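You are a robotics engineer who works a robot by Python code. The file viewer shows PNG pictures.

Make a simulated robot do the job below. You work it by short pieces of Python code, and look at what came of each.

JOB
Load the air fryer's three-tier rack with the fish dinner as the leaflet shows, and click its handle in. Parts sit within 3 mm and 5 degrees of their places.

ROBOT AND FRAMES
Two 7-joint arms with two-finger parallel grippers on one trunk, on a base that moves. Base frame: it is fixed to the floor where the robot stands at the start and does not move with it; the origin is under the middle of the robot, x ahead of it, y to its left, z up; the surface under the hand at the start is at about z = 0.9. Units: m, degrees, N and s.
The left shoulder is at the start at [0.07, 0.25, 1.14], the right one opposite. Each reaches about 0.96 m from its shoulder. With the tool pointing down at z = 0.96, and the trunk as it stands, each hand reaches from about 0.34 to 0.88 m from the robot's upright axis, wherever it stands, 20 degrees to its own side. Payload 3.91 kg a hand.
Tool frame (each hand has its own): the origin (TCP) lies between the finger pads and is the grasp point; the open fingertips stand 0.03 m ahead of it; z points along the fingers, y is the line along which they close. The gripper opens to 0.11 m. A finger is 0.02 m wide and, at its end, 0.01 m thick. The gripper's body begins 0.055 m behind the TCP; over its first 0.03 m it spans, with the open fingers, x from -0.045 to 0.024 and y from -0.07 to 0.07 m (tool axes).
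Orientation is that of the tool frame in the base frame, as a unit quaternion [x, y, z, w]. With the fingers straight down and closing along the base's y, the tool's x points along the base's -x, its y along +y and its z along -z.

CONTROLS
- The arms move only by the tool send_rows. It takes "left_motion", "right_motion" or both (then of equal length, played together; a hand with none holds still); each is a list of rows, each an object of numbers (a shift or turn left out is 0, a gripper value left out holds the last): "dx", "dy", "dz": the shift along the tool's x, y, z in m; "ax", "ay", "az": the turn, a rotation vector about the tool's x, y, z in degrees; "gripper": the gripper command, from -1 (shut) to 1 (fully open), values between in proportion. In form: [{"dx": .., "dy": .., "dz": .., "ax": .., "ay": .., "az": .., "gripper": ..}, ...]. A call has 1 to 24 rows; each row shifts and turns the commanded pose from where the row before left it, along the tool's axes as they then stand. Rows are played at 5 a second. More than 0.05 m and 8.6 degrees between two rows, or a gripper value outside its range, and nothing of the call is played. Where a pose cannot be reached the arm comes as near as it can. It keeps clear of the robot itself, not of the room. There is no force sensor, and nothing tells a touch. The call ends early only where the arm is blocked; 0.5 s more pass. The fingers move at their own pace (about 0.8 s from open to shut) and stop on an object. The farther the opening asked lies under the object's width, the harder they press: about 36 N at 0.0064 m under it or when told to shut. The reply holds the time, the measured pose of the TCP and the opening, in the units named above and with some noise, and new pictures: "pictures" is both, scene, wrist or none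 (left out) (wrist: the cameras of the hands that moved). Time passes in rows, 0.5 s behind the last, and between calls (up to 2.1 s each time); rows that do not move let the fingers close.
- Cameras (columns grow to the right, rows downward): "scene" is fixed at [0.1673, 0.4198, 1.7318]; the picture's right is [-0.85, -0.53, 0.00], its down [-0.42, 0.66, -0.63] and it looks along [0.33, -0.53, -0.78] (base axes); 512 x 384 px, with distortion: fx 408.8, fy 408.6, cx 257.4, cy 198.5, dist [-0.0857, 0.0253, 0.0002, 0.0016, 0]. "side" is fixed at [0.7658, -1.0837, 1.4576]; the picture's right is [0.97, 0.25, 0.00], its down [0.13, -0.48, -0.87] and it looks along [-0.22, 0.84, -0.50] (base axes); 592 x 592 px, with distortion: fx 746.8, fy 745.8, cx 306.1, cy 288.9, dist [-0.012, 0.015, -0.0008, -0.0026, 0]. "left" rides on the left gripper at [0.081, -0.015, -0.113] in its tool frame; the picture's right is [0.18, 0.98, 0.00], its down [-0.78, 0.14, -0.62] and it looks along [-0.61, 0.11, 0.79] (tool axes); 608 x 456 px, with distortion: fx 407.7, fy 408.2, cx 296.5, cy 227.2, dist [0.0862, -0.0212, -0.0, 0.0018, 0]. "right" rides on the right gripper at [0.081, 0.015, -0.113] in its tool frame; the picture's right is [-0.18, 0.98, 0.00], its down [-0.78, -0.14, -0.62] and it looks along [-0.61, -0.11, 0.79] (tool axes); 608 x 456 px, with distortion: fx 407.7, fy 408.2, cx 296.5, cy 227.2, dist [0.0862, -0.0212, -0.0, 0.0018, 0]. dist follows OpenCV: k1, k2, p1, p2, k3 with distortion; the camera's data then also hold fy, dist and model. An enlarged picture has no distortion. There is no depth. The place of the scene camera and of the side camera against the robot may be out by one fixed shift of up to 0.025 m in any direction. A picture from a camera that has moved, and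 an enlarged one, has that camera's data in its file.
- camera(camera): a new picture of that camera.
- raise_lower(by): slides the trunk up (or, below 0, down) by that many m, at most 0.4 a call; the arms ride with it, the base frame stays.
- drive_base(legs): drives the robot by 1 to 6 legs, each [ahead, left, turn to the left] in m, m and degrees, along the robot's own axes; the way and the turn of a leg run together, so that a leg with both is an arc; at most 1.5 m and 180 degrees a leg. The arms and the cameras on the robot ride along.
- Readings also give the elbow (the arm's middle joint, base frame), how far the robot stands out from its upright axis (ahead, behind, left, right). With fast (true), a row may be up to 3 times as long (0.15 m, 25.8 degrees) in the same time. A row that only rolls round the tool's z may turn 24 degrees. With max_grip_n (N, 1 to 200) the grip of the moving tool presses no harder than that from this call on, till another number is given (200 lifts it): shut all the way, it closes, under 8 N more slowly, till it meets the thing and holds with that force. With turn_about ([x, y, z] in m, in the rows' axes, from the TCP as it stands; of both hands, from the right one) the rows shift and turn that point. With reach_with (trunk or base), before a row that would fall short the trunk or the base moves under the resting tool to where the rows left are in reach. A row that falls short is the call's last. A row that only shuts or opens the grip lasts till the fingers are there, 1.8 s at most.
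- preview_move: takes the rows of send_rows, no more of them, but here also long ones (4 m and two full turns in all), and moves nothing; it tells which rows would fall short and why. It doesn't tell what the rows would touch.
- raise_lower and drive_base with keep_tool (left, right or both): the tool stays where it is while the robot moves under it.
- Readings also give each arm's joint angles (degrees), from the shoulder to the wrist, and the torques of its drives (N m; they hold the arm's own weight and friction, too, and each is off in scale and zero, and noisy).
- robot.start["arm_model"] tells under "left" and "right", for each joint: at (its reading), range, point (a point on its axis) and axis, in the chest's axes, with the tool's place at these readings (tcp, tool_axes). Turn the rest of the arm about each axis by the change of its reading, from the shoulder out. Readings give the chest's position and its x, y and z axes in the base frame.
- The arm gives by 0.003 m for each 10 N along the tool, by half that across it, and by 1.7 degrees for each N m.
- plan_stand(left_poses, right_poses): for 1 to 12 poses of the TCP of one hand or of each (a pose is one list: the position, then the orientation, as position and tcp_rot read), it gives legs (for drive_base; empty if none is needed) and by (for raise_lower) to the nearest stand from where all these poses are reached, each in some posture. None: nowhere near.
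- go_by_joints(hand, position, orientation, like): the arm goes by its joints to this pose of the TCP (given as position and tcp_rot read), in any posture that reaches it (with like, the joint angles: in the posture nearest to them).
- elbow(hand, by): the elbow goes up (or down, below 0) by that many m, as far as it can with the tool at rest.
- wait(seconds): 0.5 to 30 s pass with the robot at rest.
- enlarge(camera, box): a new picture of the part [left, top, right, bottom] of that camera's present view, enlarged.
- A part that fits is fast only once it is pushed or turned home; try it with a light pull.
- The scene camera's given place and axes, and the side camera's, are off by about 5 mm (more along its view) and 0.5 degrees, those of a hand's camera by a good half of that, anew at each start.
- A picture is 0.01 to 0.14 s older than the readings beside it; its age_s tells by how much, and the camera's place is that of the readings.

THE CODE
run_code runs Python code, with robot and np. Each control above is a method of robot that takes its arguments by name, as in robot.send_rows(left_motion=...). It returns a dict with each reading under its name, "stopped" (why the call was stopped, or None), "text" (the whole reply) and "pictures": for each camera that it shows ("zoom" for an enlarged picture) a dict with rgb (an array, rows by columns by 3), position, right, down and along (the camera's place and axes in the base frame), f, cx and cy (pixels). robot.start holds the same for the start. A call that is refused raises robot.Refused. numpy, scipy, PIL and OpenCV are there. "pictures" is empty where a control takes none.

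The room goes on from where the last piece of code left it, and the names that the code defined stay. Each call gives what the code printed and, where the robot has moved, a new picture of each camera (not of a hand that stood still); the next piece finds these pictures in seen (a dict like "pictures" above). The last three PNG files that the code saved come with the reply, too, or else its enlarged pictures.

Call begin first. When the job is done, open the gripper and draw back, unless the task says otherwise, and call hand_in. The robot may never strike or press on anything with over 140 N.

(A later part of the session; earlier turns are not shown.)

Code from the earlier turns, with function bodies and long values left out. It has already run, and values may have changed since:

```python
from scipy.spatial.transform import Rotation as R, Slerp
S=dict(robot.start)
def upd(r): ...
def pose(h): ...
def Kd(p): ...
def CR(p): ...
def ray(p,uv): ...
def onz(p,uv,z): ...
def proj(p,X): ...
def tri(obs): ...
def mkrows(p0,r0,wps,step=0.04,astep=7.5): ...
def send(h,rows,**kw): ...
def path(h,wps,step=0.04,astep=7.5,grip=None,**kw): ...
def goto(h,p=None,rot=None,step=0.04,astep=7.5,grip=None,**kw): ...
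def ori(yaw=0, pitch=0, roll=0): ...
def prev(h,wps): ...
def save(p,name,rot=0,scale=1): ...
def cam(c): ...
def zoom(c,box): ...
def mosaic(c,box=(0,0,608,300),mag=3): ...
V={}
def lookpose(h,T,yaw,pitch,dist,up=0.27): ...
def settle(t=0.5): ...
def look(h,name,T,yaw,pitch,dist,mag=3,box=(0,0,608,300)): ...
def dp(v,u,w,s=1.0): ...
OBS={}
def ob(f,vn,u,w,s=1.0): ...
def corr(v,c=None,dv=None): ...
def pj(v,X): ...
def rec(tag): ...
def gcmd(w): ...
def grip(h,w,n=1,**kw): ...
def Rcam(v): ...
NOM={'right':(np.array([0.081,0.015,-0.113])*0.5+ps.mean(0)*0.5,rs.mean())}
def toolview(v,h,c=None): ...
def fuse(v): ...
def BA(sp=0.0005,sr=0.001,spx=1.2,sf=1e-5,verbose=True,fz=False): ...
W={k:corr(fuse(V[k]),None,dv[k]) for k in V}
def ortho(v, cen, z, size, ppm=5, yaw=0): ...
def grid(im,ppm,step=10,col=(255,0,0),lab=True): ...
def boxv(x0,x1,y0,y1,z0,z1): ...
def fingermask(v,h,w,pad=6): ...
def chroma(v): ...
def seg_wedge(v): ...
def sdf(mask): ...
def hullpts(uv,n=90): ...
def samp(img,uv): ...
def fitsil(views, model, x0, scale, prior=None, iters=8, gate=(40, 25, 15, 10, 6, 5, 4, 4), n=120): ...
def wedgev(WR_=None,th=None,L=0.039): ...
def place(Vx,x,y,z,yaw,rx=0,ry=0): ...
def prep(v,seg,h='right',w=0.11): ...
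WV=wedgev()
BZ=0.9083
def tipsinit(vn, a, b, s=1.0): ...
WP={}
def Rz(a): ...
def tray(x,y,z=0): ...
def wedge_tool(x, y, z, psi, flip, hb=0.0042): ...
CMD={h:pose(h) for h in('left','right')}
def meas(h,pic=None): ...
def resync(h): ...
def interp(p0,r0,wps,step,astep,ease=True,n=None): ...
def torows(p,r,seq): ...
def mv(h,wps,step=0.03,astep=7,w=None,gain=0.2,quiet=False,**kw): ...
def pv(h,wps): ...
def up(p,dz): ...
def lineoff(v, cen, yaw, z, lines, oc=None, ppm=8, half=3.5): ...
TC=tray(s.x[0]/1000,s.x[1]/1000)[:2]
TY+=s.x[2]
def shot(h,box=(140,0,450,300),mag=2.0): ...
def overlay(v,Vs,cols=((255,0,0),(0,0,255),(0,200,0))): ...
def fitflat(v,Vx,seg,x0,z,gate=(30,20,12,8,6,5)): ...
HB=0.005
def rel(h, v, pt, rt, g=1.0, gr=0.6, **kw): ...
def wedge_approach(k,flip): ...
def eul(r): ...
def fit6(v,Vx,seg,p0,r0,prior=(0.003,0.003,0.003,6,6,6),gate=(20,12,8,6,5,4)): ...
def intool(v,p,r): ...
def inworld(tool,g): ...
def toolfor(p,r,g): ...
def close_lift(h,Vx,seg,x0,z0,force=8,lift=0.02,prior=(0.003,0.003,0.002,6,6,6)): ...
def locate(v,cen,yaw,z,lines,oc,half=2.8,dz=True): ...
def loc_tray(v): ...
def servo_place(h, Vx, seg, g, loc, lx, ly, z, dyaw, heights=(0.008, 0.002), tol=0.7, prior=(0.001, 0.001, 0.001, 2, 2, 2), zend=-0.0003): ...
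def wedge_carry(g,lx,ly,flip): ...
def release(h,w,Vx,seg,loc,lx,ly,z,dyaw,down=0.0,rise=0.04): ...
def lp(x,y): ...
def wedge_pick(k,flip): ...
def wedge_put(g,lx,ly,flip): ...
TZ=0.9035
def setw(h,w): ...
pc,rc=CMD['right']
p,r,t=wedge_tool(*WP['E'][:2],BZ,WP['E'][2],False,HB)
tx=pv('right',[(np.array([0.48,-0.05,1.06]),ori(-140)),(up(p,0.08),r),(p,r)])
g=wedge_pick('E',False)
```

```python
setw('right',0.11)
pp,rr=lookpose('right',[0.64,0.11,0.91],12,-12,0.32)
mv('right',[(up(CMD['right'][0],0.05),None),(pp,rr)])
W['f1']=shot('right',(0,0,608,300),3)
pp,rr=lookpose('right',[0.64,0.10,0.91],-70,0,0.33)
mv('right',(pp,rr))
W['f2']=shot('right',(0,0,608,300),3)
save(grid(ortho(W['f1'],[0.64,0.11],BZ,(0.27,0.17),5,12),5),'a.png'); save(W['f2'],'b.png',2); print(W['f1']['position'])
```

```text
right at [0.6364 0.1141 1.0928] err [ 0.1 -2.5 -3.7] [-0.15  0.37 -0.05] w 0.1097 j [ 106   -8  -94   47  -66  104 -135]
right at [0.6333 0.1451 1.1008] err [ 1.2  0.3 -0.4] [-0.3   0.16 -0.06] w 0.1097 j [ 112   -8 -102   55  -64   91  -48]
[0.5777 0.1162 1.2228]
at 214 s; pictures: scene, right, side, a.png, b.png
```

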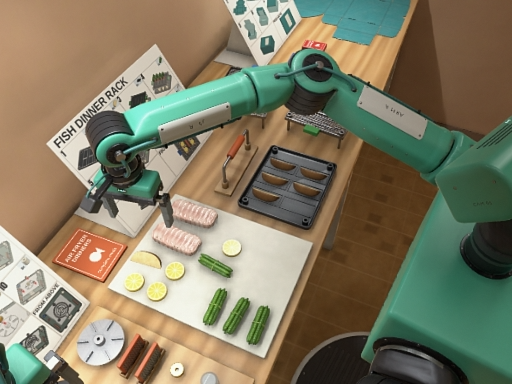

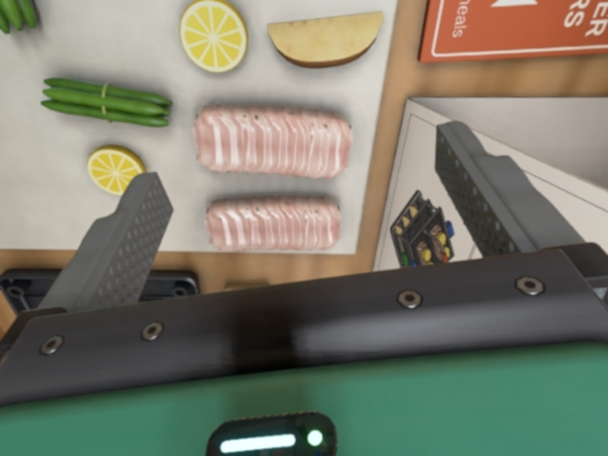

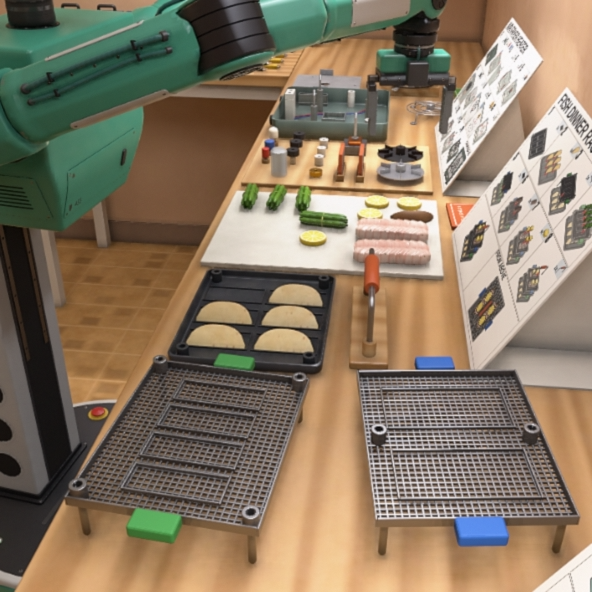

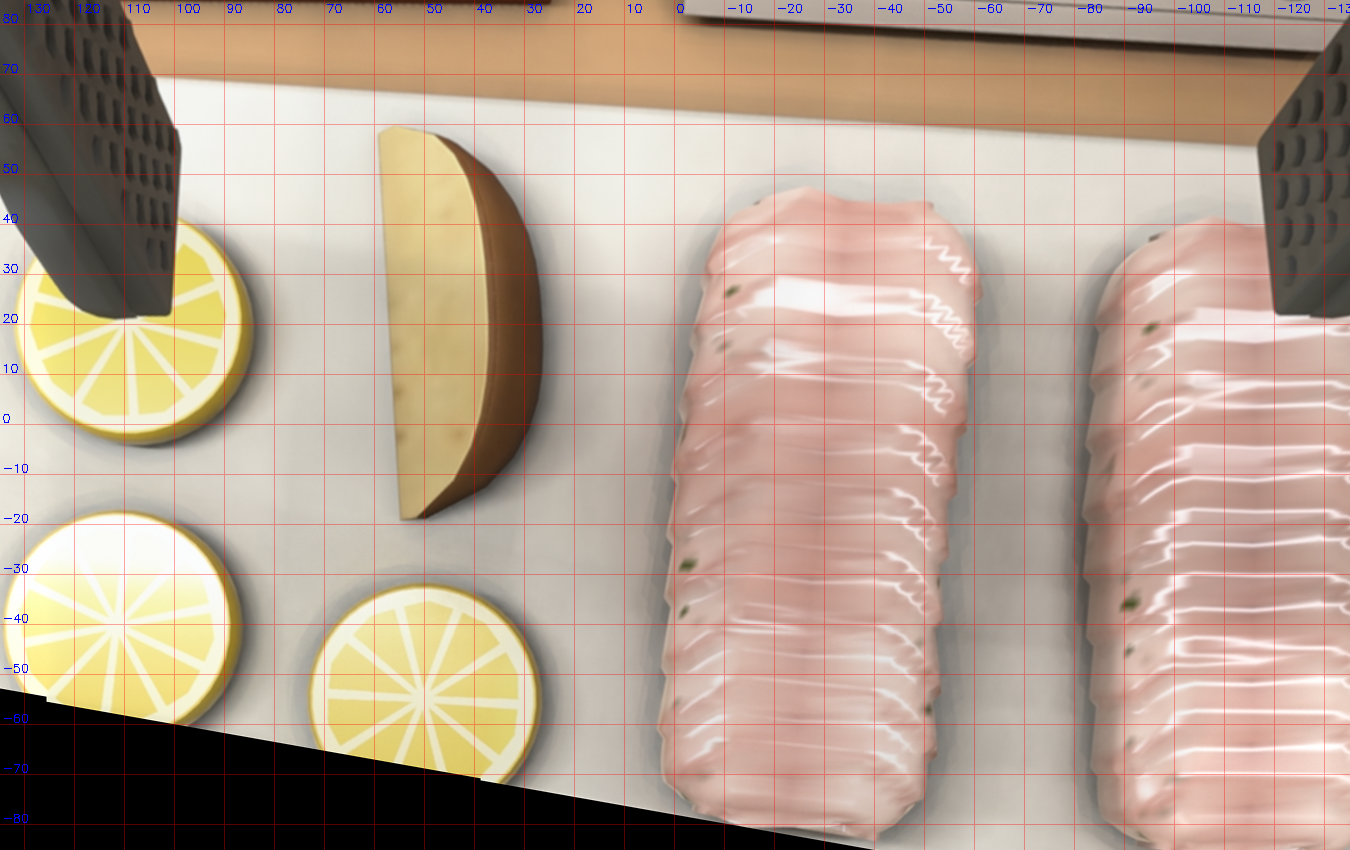

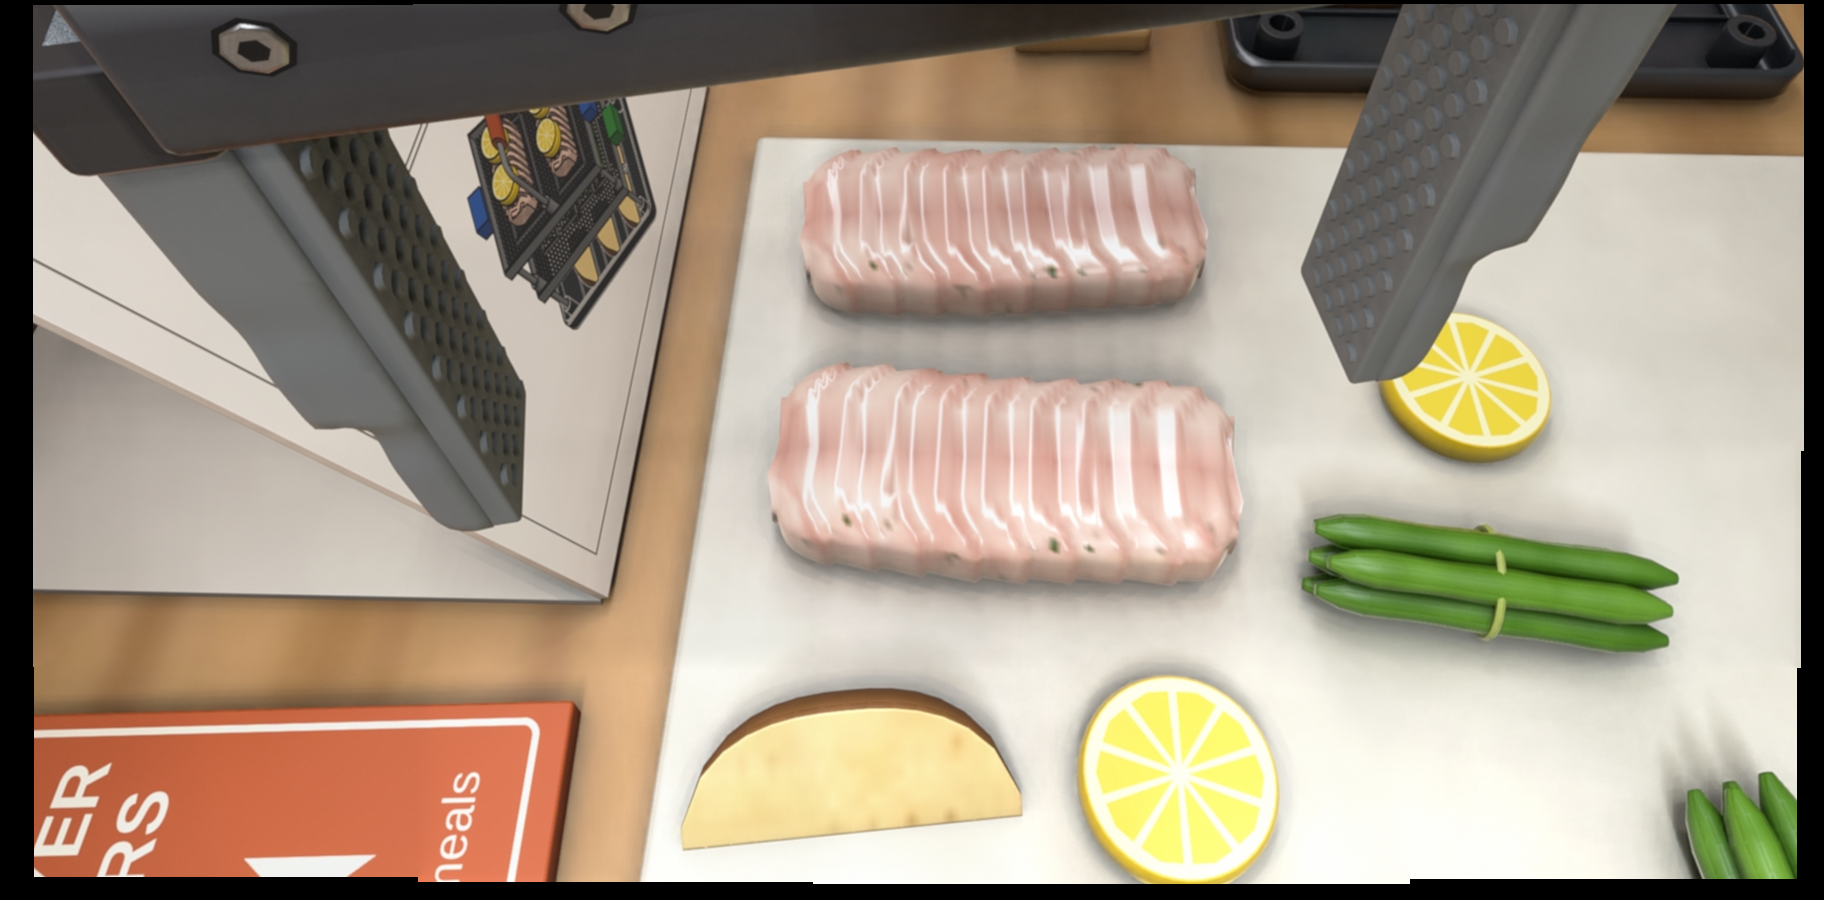

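```python
setw('right',0.0265)
x,info=fitflat(W['f1'],WV,seg_wedge,WP['F'],BZ); print(x,info); WP['F']=x
g=wedge_pick('F',True)
wedge_put(g,-0.046,0.06,True)
```

```text
[   0.6513    0.1554 -164.822 ] {'n': 120, 'of': 120, 'med': 0.38}
right at [0.6561 0.1404 0.9737] err [ 0.8 -0.2 -1.1] [-0.31 -0.05 -0.29] w 0.0263 j [  94    0  -94   61  -72   75 -136]
hover [   0.6526    0.1555 -164.8118] {'n': 108, 'of': 120, 'med': 0.34} [1.3079 0.0474 0.0102]
right at [0.6541 0.1423 0.946 ] err [-2.5  1.7  1.1] [ 0.13 -0.26  0.11] w 0.0262 j [  91    1  -94   62  -73   73 -137]
down [   0.652     0.1572 -165.0462] {'n': 79, 'of': 120, 'med': 0.37} [-0.5742  1.7068 -0.2345]
tool off [-1.9313 -0.0145  1.0981]
closed at 0.0196
closed [   0.6531    0.1581 -164.0617] {'n': 71, 'of': 120, 'med': 0.44} [1.1109 0.8887 0.9846]
right at [0.6583 0.1409 0.9643] err [ 2.3 -1.5 -0.5] [-0.23  0.3  -0.13] w 0.0196 j [  93    0  -93   60  -72   75 -137]
lifted [-0.3444 -0.3486  0.1533] [0.7102 1.2064 0.005 ] {'n': 63, 'of': 120, 'med': 0.34} w 0.0196
right at [ 0.433  -0.1552  1.0286] err [ 2.1 -0.4 -1.3] [ 0.06  0.14 -0.14] w 0.0196 j [ 127   30 -118  125  -72   85   77]
right at [ 0.4313 -0.1552  0.9476] err [ 0.5 -0.5 -0.4] [ 0.12  0.18 -0.04] w 0.0196 j [ 119   27 -123  126  -82   79   82]
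h 0.008 off [1.5 1.2 8.8] [-1.1  1.3 -1. ] inhand [0.7 0.3 0.7] [-1.2  1.1 -1.3] 71 0.31 loc (array([-0.73, -1.56, -0.26, -0.35]), 5, 4, 0.24)
h 0.002 off [ 0.3 -0.   1. ] [-0.1  1.5 -0.4] inhand [0.4 0.2 0.5] [-0.2  1.2 -1.1] 71 0.26 loc (array([-0.14,  0.08,  0.02,  0.1 ]), 5, 6, 0.12)
h -0.0006 off [ 0.3 -0.2  0.6] [0.  1.3 0.2] inhand [0.4 0.2 0.5] [-0.2  1.1 -1.1] 71 0.23 loc (array([ 0.07, -0.5 , -0.05,  0.4 ]), 5, 4, 0.15)
PLACED off mm [ 0.7 -0.5] deg 0.7 {'n': 107, 'of': 120, 'med': 0.45} (array([ 0.36, -0.61,  0.05,  0.13]), 3, 4, 0.17)
at 244 s; pictures: scene, right, side, a.png, b.png
```

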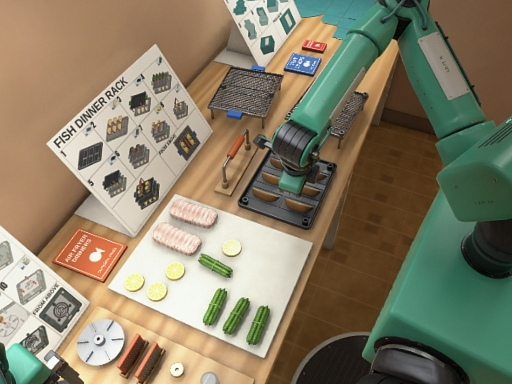

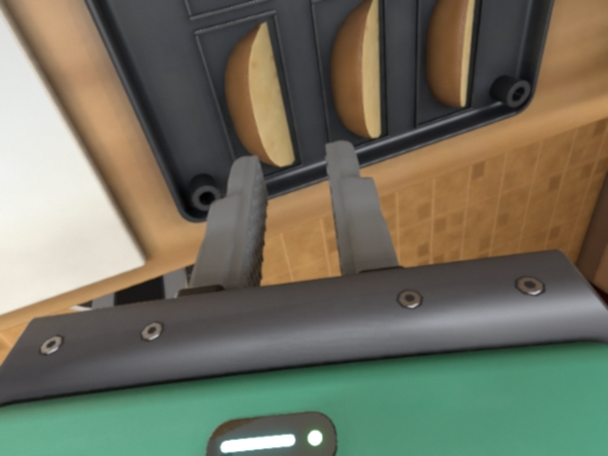

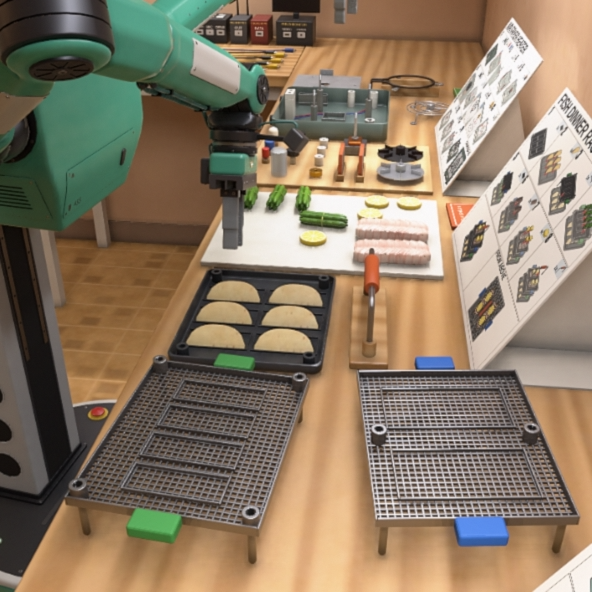

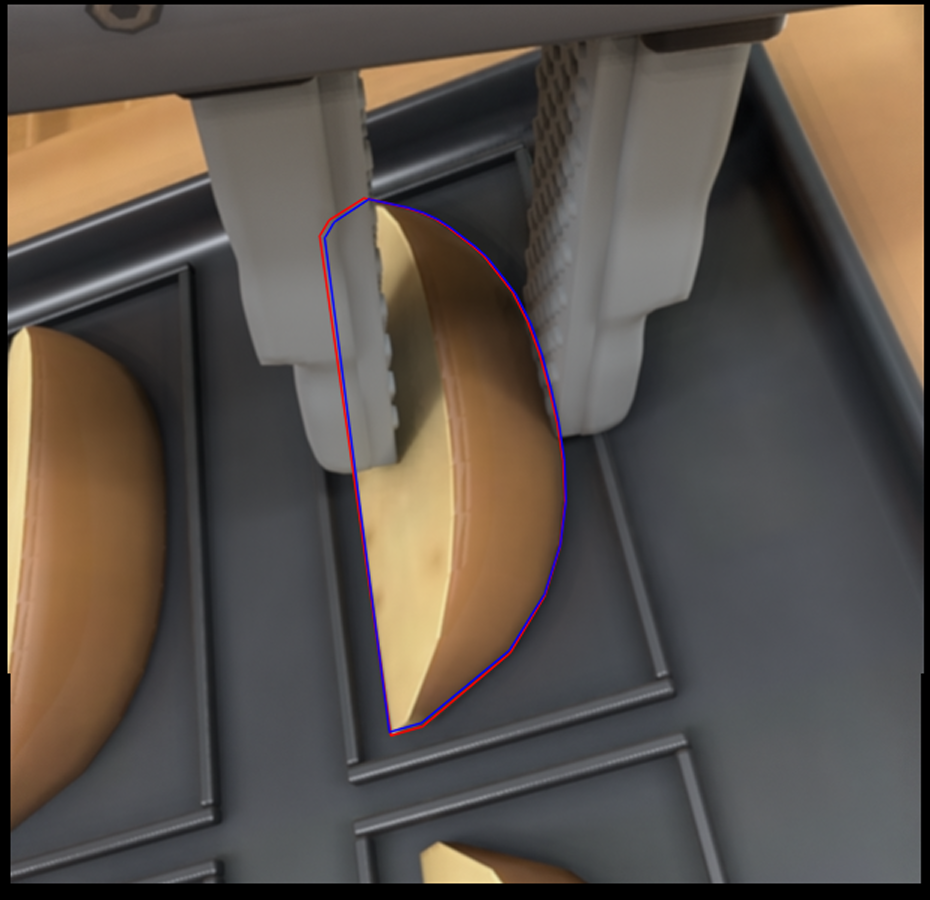

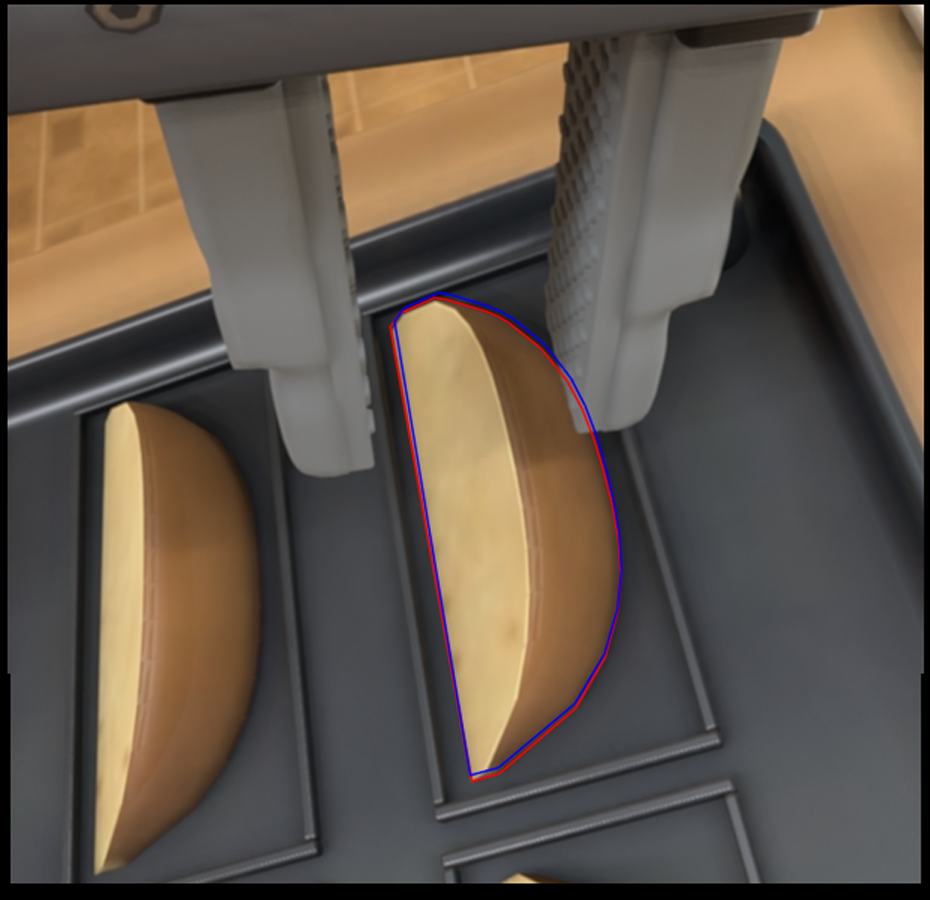

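```python
setw('right',0.11)
def view(h,name,T,yaw,pitch,dist,via=None,mag=3):
    pp,rr=lookpose(h,T,yaw,pitch,dist); wp=(via or [])+[(pp,rr)]
    tx=pv(h,wp)
    if 'every row' not in tx: print(tx); raise RuntimeError('reach')
    mv(h,wp); settle(); V[name]=mosaic(h,(0,0,608,300),mag); f=fuse(V[name]); W[name]=corr(f); W[name].update(h=h,w=S[h+'_gripper_width']); return W[name]
v=view('right','t1',[0.485,-0.222,0.905],8,-12,0.37,via=[(np.array([0.47,-0.17,1.12]),ori(-85))])
def check_wedges(v):
    c,ya,dz,li=loc_tray(v); print(c,ya,li)
    for lx in(0.046,-0.046):
        for ly in(0.06,0,-0.06):
            pt=np.r_[c,TZ+dz]+Rz(ya).apply([lx,ly,0]); x,info=fitflat(v,WV,seg_wedge,[pt[0],pt[1],ya],pt[2],gate=(12,8,6,5)); e=Rz(-ya).apply(np.r_[x[:2]-pt[:2],0])*1000
            print(lx,ly,np.round(e[:2],1),round(x[2]-ya,1),info)
check_wedges(v)
save(grid(ortho(v,TC,0.9035,(0.25,0.21),4,TY),4),'a.png')
v=view('right','g1',[0.50,-0.53,0.945],0,-12,0.38); save(v,'b.png',2)
v=view('right','g2',[0.50,-0.53,0.945],-90,10,0.38); save(v,'c.png',2)
```

```text
right at [ 0.4728 -0.2159  1.1402] err [ 0.4 -2.8 -0.4] [0.03 0.05 0.32] w 0.1096 j [ 116   47  -93  109  -58  106 -123]
[ 0.4873 -0.2232] 8.33787332689331 (array([ 0.16, -0.83, -0.  ,  0.3 ]), 10, 18, 0.04)
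0.046 0.06 [0.1 0.8] -0.7 {'n': 120, 'of': 120, 'med': 0.42}
0.046 0 [-0.5 -0.6] -0.4 {'n': 119, 'of': 120, 'med': 0.46}
0.046 -0.06 [-0.5 -0.5] -0.5 {'n': 120, 'of': 120, 'med': 0.96}
-0.046 0.06 [ 0.4 -0.7] 0.8 {'n': 106, 'of': 120, 'med': 0.45}
-0.046 0 [-0.5 -0.8] -0.8 {'n': 120, 'of': 120, 'med': 0.44}
-0.046 -0.06 [ 0.3 -0.7] 0.9 {'n': 120, 'of': 120, 'med': 0.55}
right at [ 0.4872 -0.5215  1.1911] err [ 0.3 -2.8  0.7] [ 0.09 -0.03  0.4 ] w 0.1096 j [ 146   66 -129   89  -66  116 -162]
right at [ 0.5093 -0.4273  1.1659] err [-2.1 -1.4 -1.8] [-0.26 -0.04 -0.17] w 0.1096 j [ 146   61 -129  104  -72  102  -56]
at 261 s; pictures: scene, right, side, a.png, b.png, c.png
```

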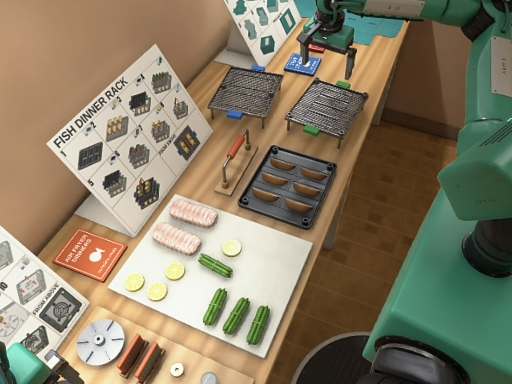

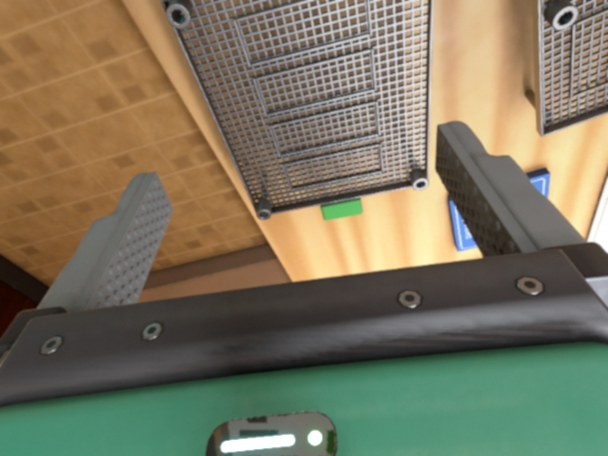

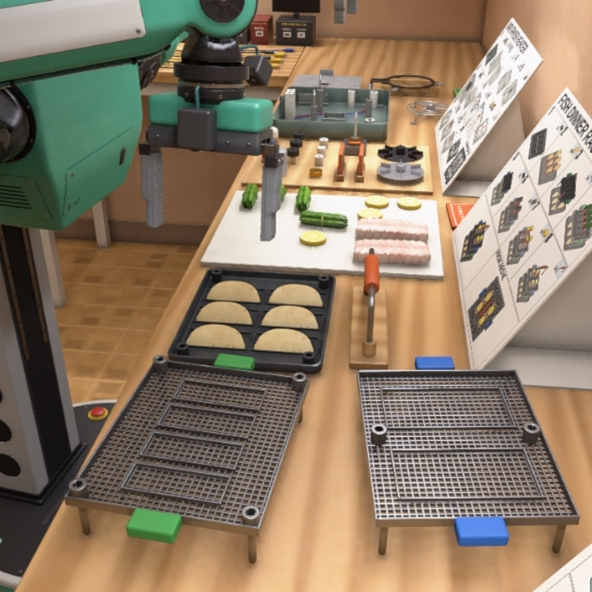

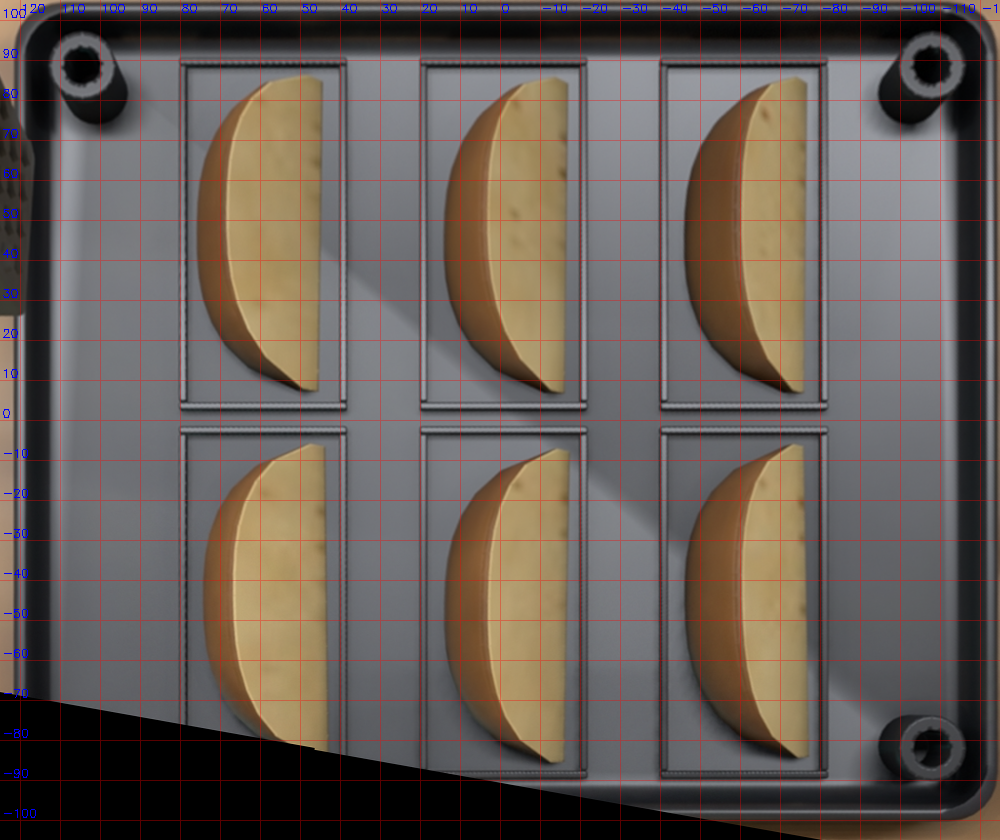

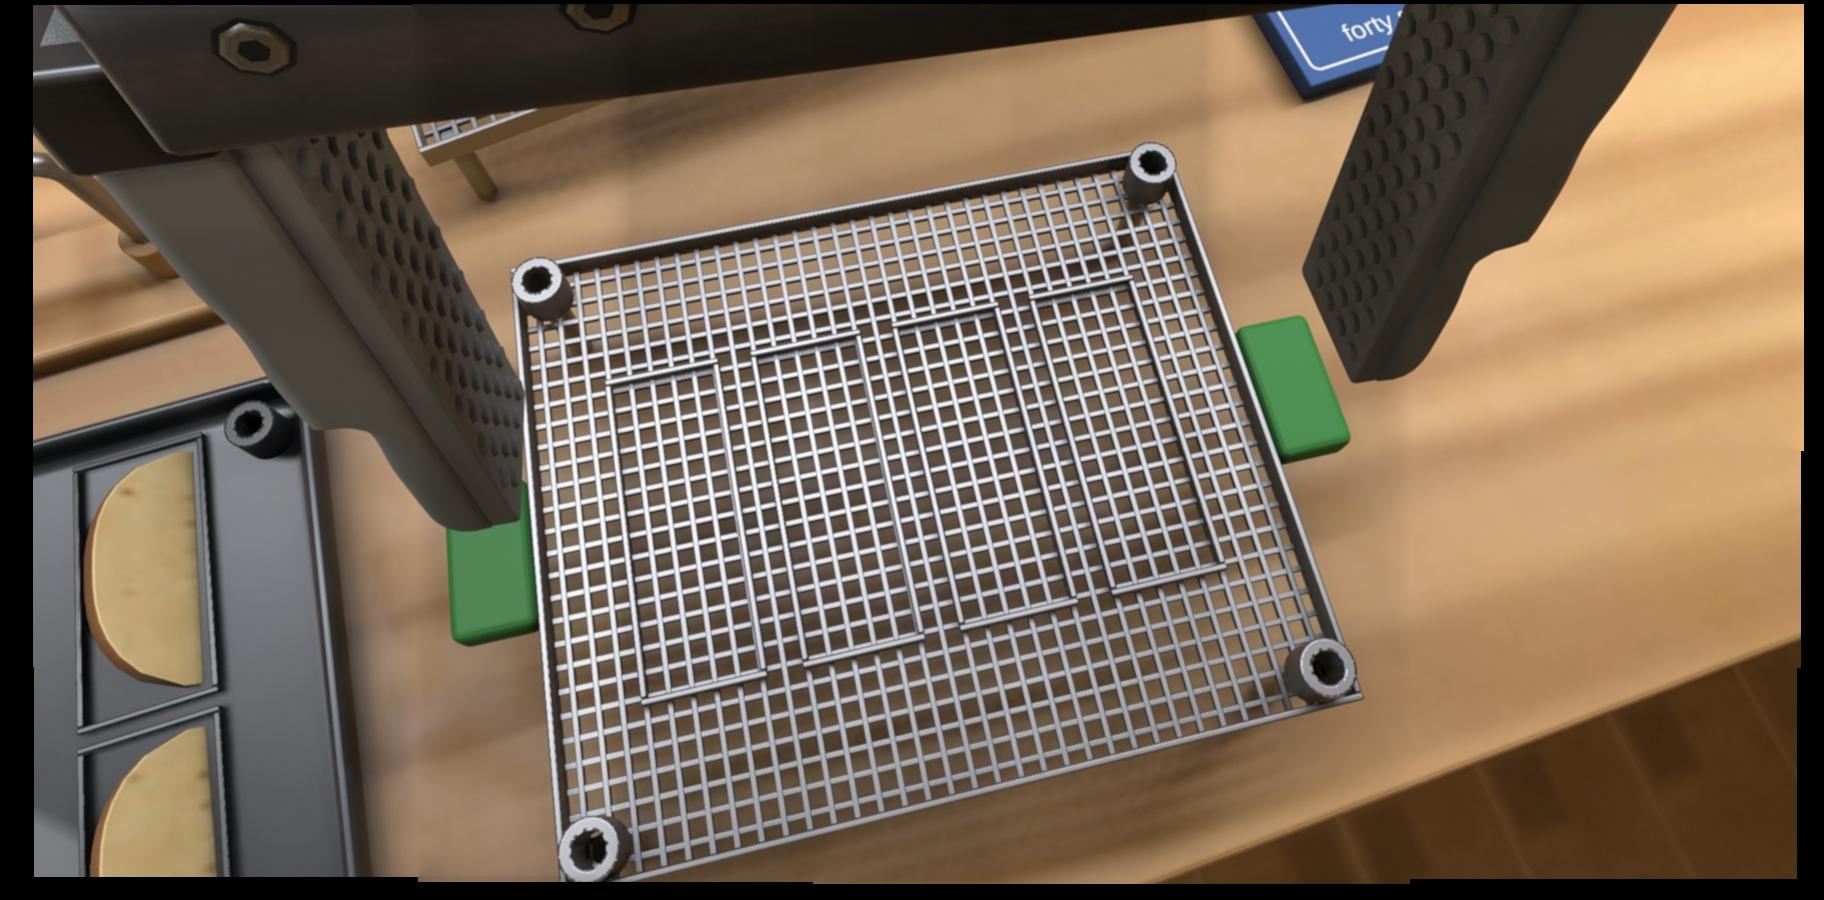

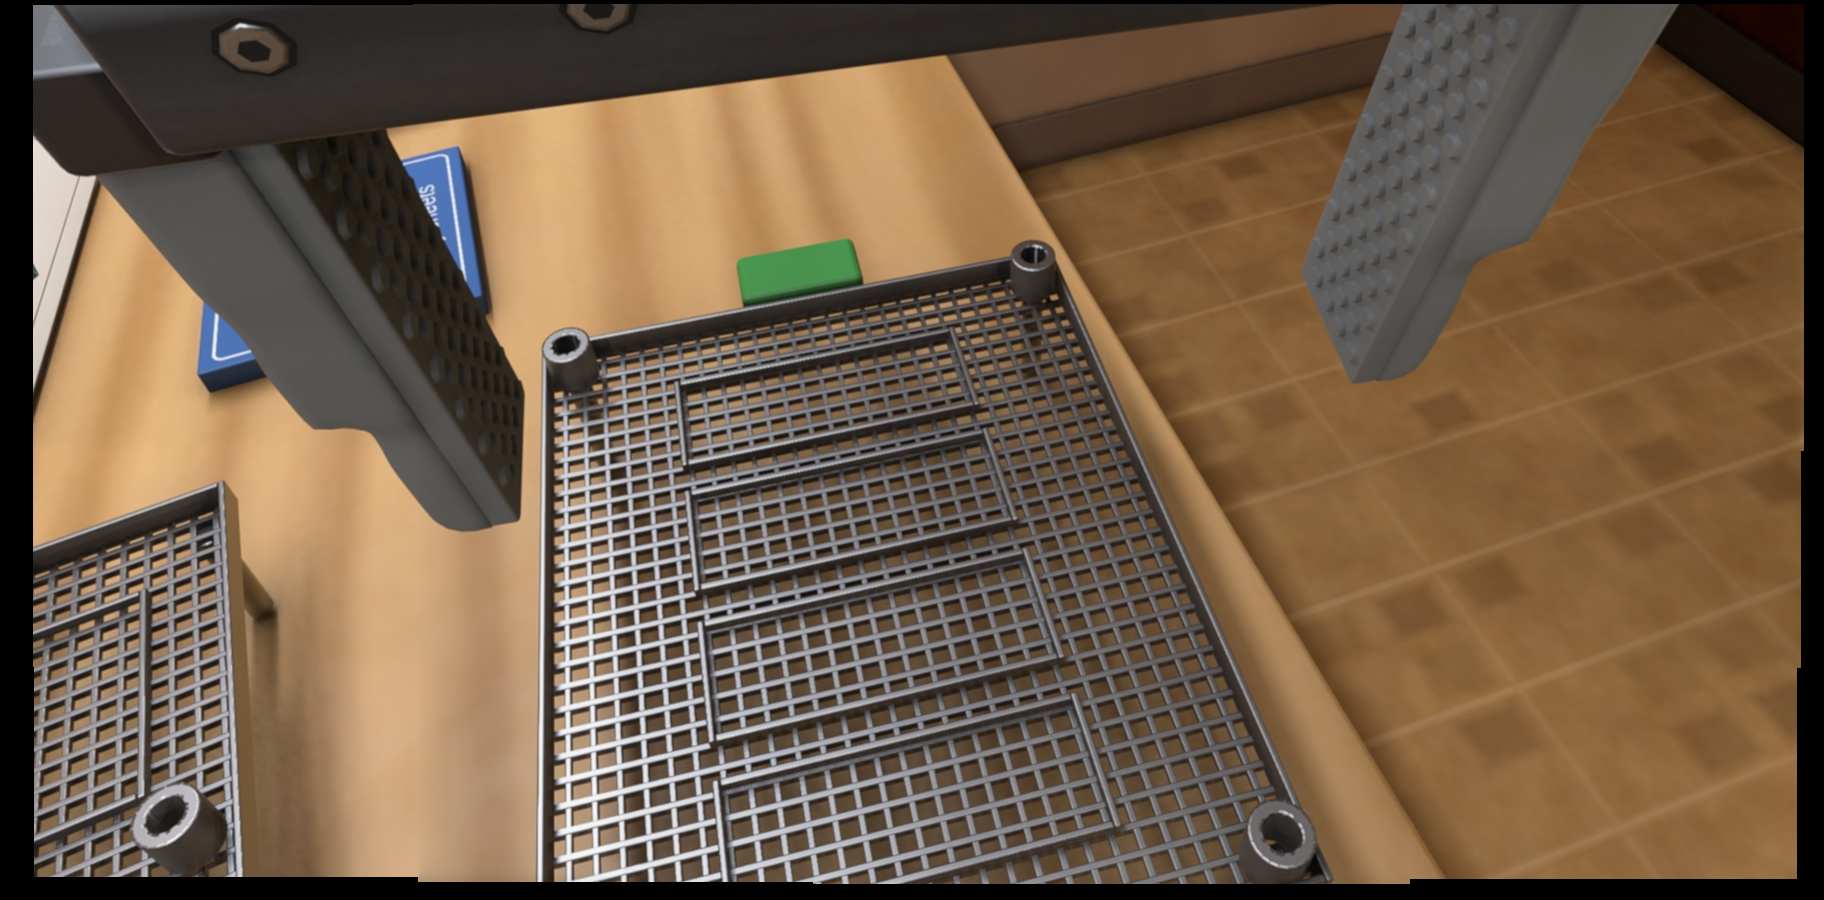

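```python
for f,u,w in [('gFL',538,280),('gFR',1152,162),('gNL',591,849),('gNR',1326,665),('FR',250,423)]: ob(f,'g1',u,w)
for f,u,w in [('gFR',566,344),('gNR',1033,254),('gNL',1281,832),('bN',166,817)]: ob(f,'g2',u,w)
ob('gNL','r0',1732,373); ob('gNL','r1',1405,444,.8)
for f in('gFR','gNR','gNL'): print(f,tri([(W[k],uv) for k,uv in OBS[f].items()]))
v=view('right','b1',[0.735,-0.48,0.945],10,-10,0.37); save(v,'b.png',2)
v=view('right','b2',[0.72,-0.47,0.945],-60,8,0.37); save(v,'c.png',2)
save(zoom('side',[50,340,330,580]),'a.png',0,2)
```

```text
gFR (array([ 0.6099, -0.6222,  0.9633]), [0.0009, 0.0009])
gNR (array([ 0.447 , -0.6312,  0.9634]), [0.001, 0.001])
gNL (array([ 0.4362, -0.428 ,  0.962 ]), [0.0009, 0.0016, 0.001, 0.001])
right hand would fall short: row 1 (row 1: joint 6, 7 at its end (1 is at the shoulder); short by 0.021 m and 10.0 degrees; another posture of the arm reaches the last pose; with reach_with the robot looks for a place from which the rows are in reach)
Traceback (most recent call last):
  File "code43", line 6, in <module>
    v=view('right','b1',[0.735,-0.48,0.945],10,-10,0.37); save(v,'b.png',2)
  File "code42", line 6, in view
    if 'every row' not in tx: print(tx); raise RuntimeError('reach')
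                                         ^^^^^^^^^^^^^^^^^^^^^^^^^^^
RuntimeError: reach
at 261 s; pictures: scene, side
```

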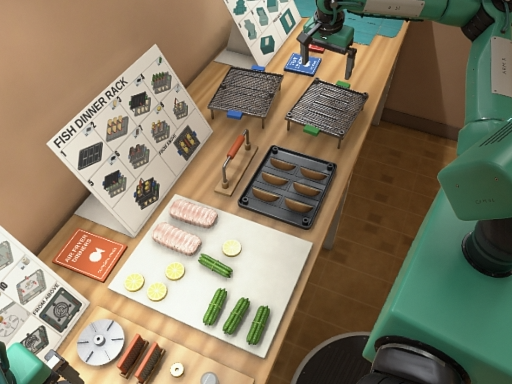

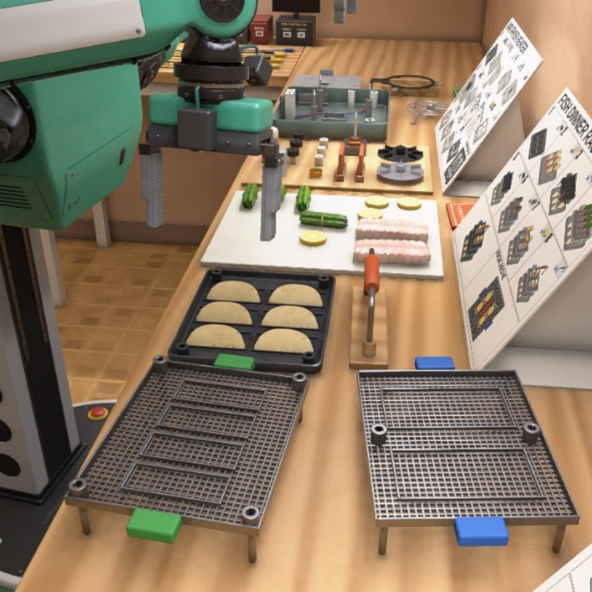

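```python
mv('right',(np.array([0.48,-0.33,1.18]),ori(-90)),quiet=True)
r=upd(robot.drive_base(legs=[[0.0,-0.35,0.0]])); print(r['text'])
settle(); resync('right'); resync('left')
```

```text
time_s: 265.5
left_position: [0.4501, 0.1414, 1.2163]
left_tcp_rot: [0.0, 1.0, 0.0, -0.001]
left_gripper_width: 0.1101
left_joint angles: [149.0, 74.4, -118.2, 100.2, -69.7, 115.8, -153.3]
left_joint torques: [12.12, -17.46, 11.83, -3.78, -0.38, 0.31, -0.29]
left_elbow: [0.1434, 0.2743, 1.2412]
right_position: [0.4798, -0.6904, 1.1791]
right_tcp_rot: [0.709, 0.705, -0.001, -0.001]
right_gripper_width: 0.1096
right_joint angles: [145.4, 58.3, -122.9, 110.0, -59.6, 96.6, -44.6]
right_joint torques: [18.76, -10.12, 8.31, -5.18, -0.1, 0.45, -0.24]
right_elbow: [0.2083, -0.9386, 1.3157]
trunk travel left (down, up): [-0.574, 0.366]
robot x, y, heading: [0.0004, -0.3539, -0.0]
stands out: [0.55, 0.29, 0.705, 0.665]
chest position: [0.0033, -0.356, 1.1392]
chest axes: [[1.0, -0.0008, -0.0027], [0.0008, 1.0, -0.0007], [0.0027, 0.0007, 1.0]]
at 266 s; pictures: scene, right, left, side
```

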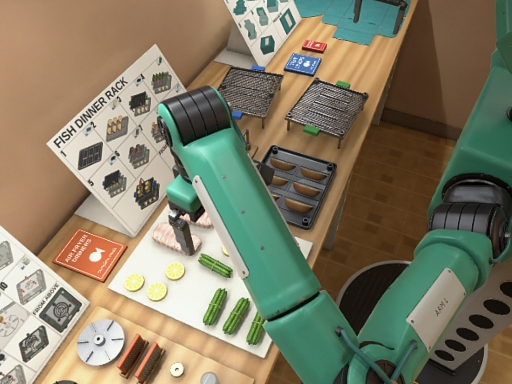

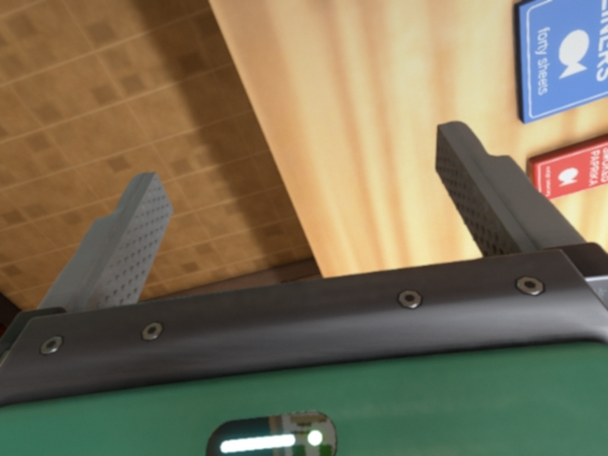

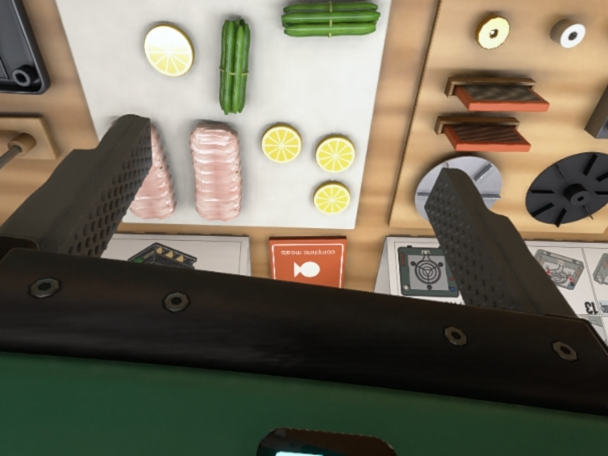

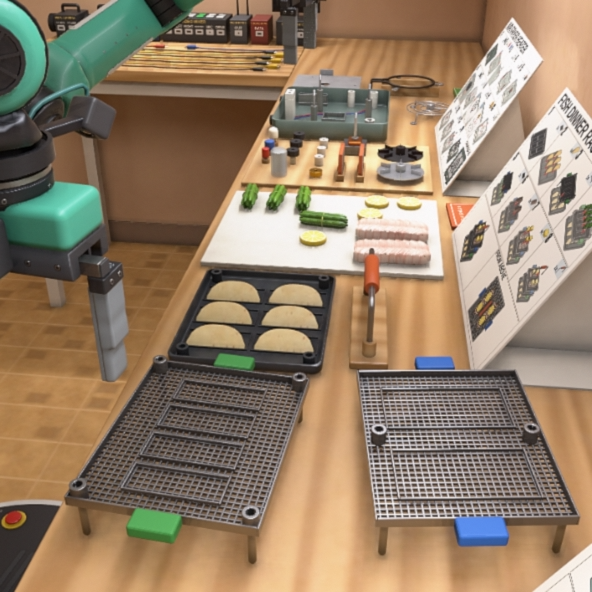

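```python
Mr=NOM['right'][1].as_matrix(); F_=np.diag([1,-1,1.]); Ml=F_@Mr@np.diag([-1,1,1.])
NOM['left']=(NOM['right'][0]*[1,-1,1],R.from_matrix(Ml)); print(NOM['left'][0],Ml)
resync('left')
Tt=[0.487,-0.215,0.905]
view('left','l1',Tt,8,-8,0.38)
view('left','l2',Tt,55,0,0.36)
view('left','l3',Tt,98,-8,0.40)
view('left','l4',Tt,145,5,0.34)
view('left','l5',Tt,188,0,0.38)
save(W['l1'],'a.png',2,0.8); save(W['l3'],'b.png',2,0.8); save(W['l5'],'c.png',2,0.8)
```

```text
[ 0.0809 -0.0148 -0.1126] [[ 0.179  -0.775  -0.6061]
 [ 0.9838  0.1415  0.1097]
 [ 0.0008 -0.6159  0.7878]]
left at [ 0.4606 -0.23    1.1477] err [ 1.9  0.4 -1.2] [ 0.04  0.14 -0.24] w 0.1101 j [ 135   35 -114  111  -47   85 -107]
left at [ 0.4628 -0.2674  1.1223] err [-0.1 -0.7 -1.6] [0.   0.1  0.09] w 0.1101 j [ 143   26 -124  114  -48   70  -59]
left at [ 0.5038 -0.2489  1.1676] err [-0.7 -0.8 -0.6] [0.03 0.07 0.08] w 0.1101 j [ 144   30 -125  107  -44   71  -25]
left at [ 0.545  -0.2445  1.1017] err [-0.8  1.3  1.3] [ 0.01  0.15 -0.09] w 0.1101 j [ 134   24 -126  100  -50   77   21]
left at [ 0.5485 -0.1942  1.1425] err [-0.1  0.7  0.1] [ 0.21 -0.11  0.03] w 0.1101 j [ 139   31 -127  101  -51   78   60]
at 281 s; pictures: scene, left, side, a.png, b.png, c.png
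```

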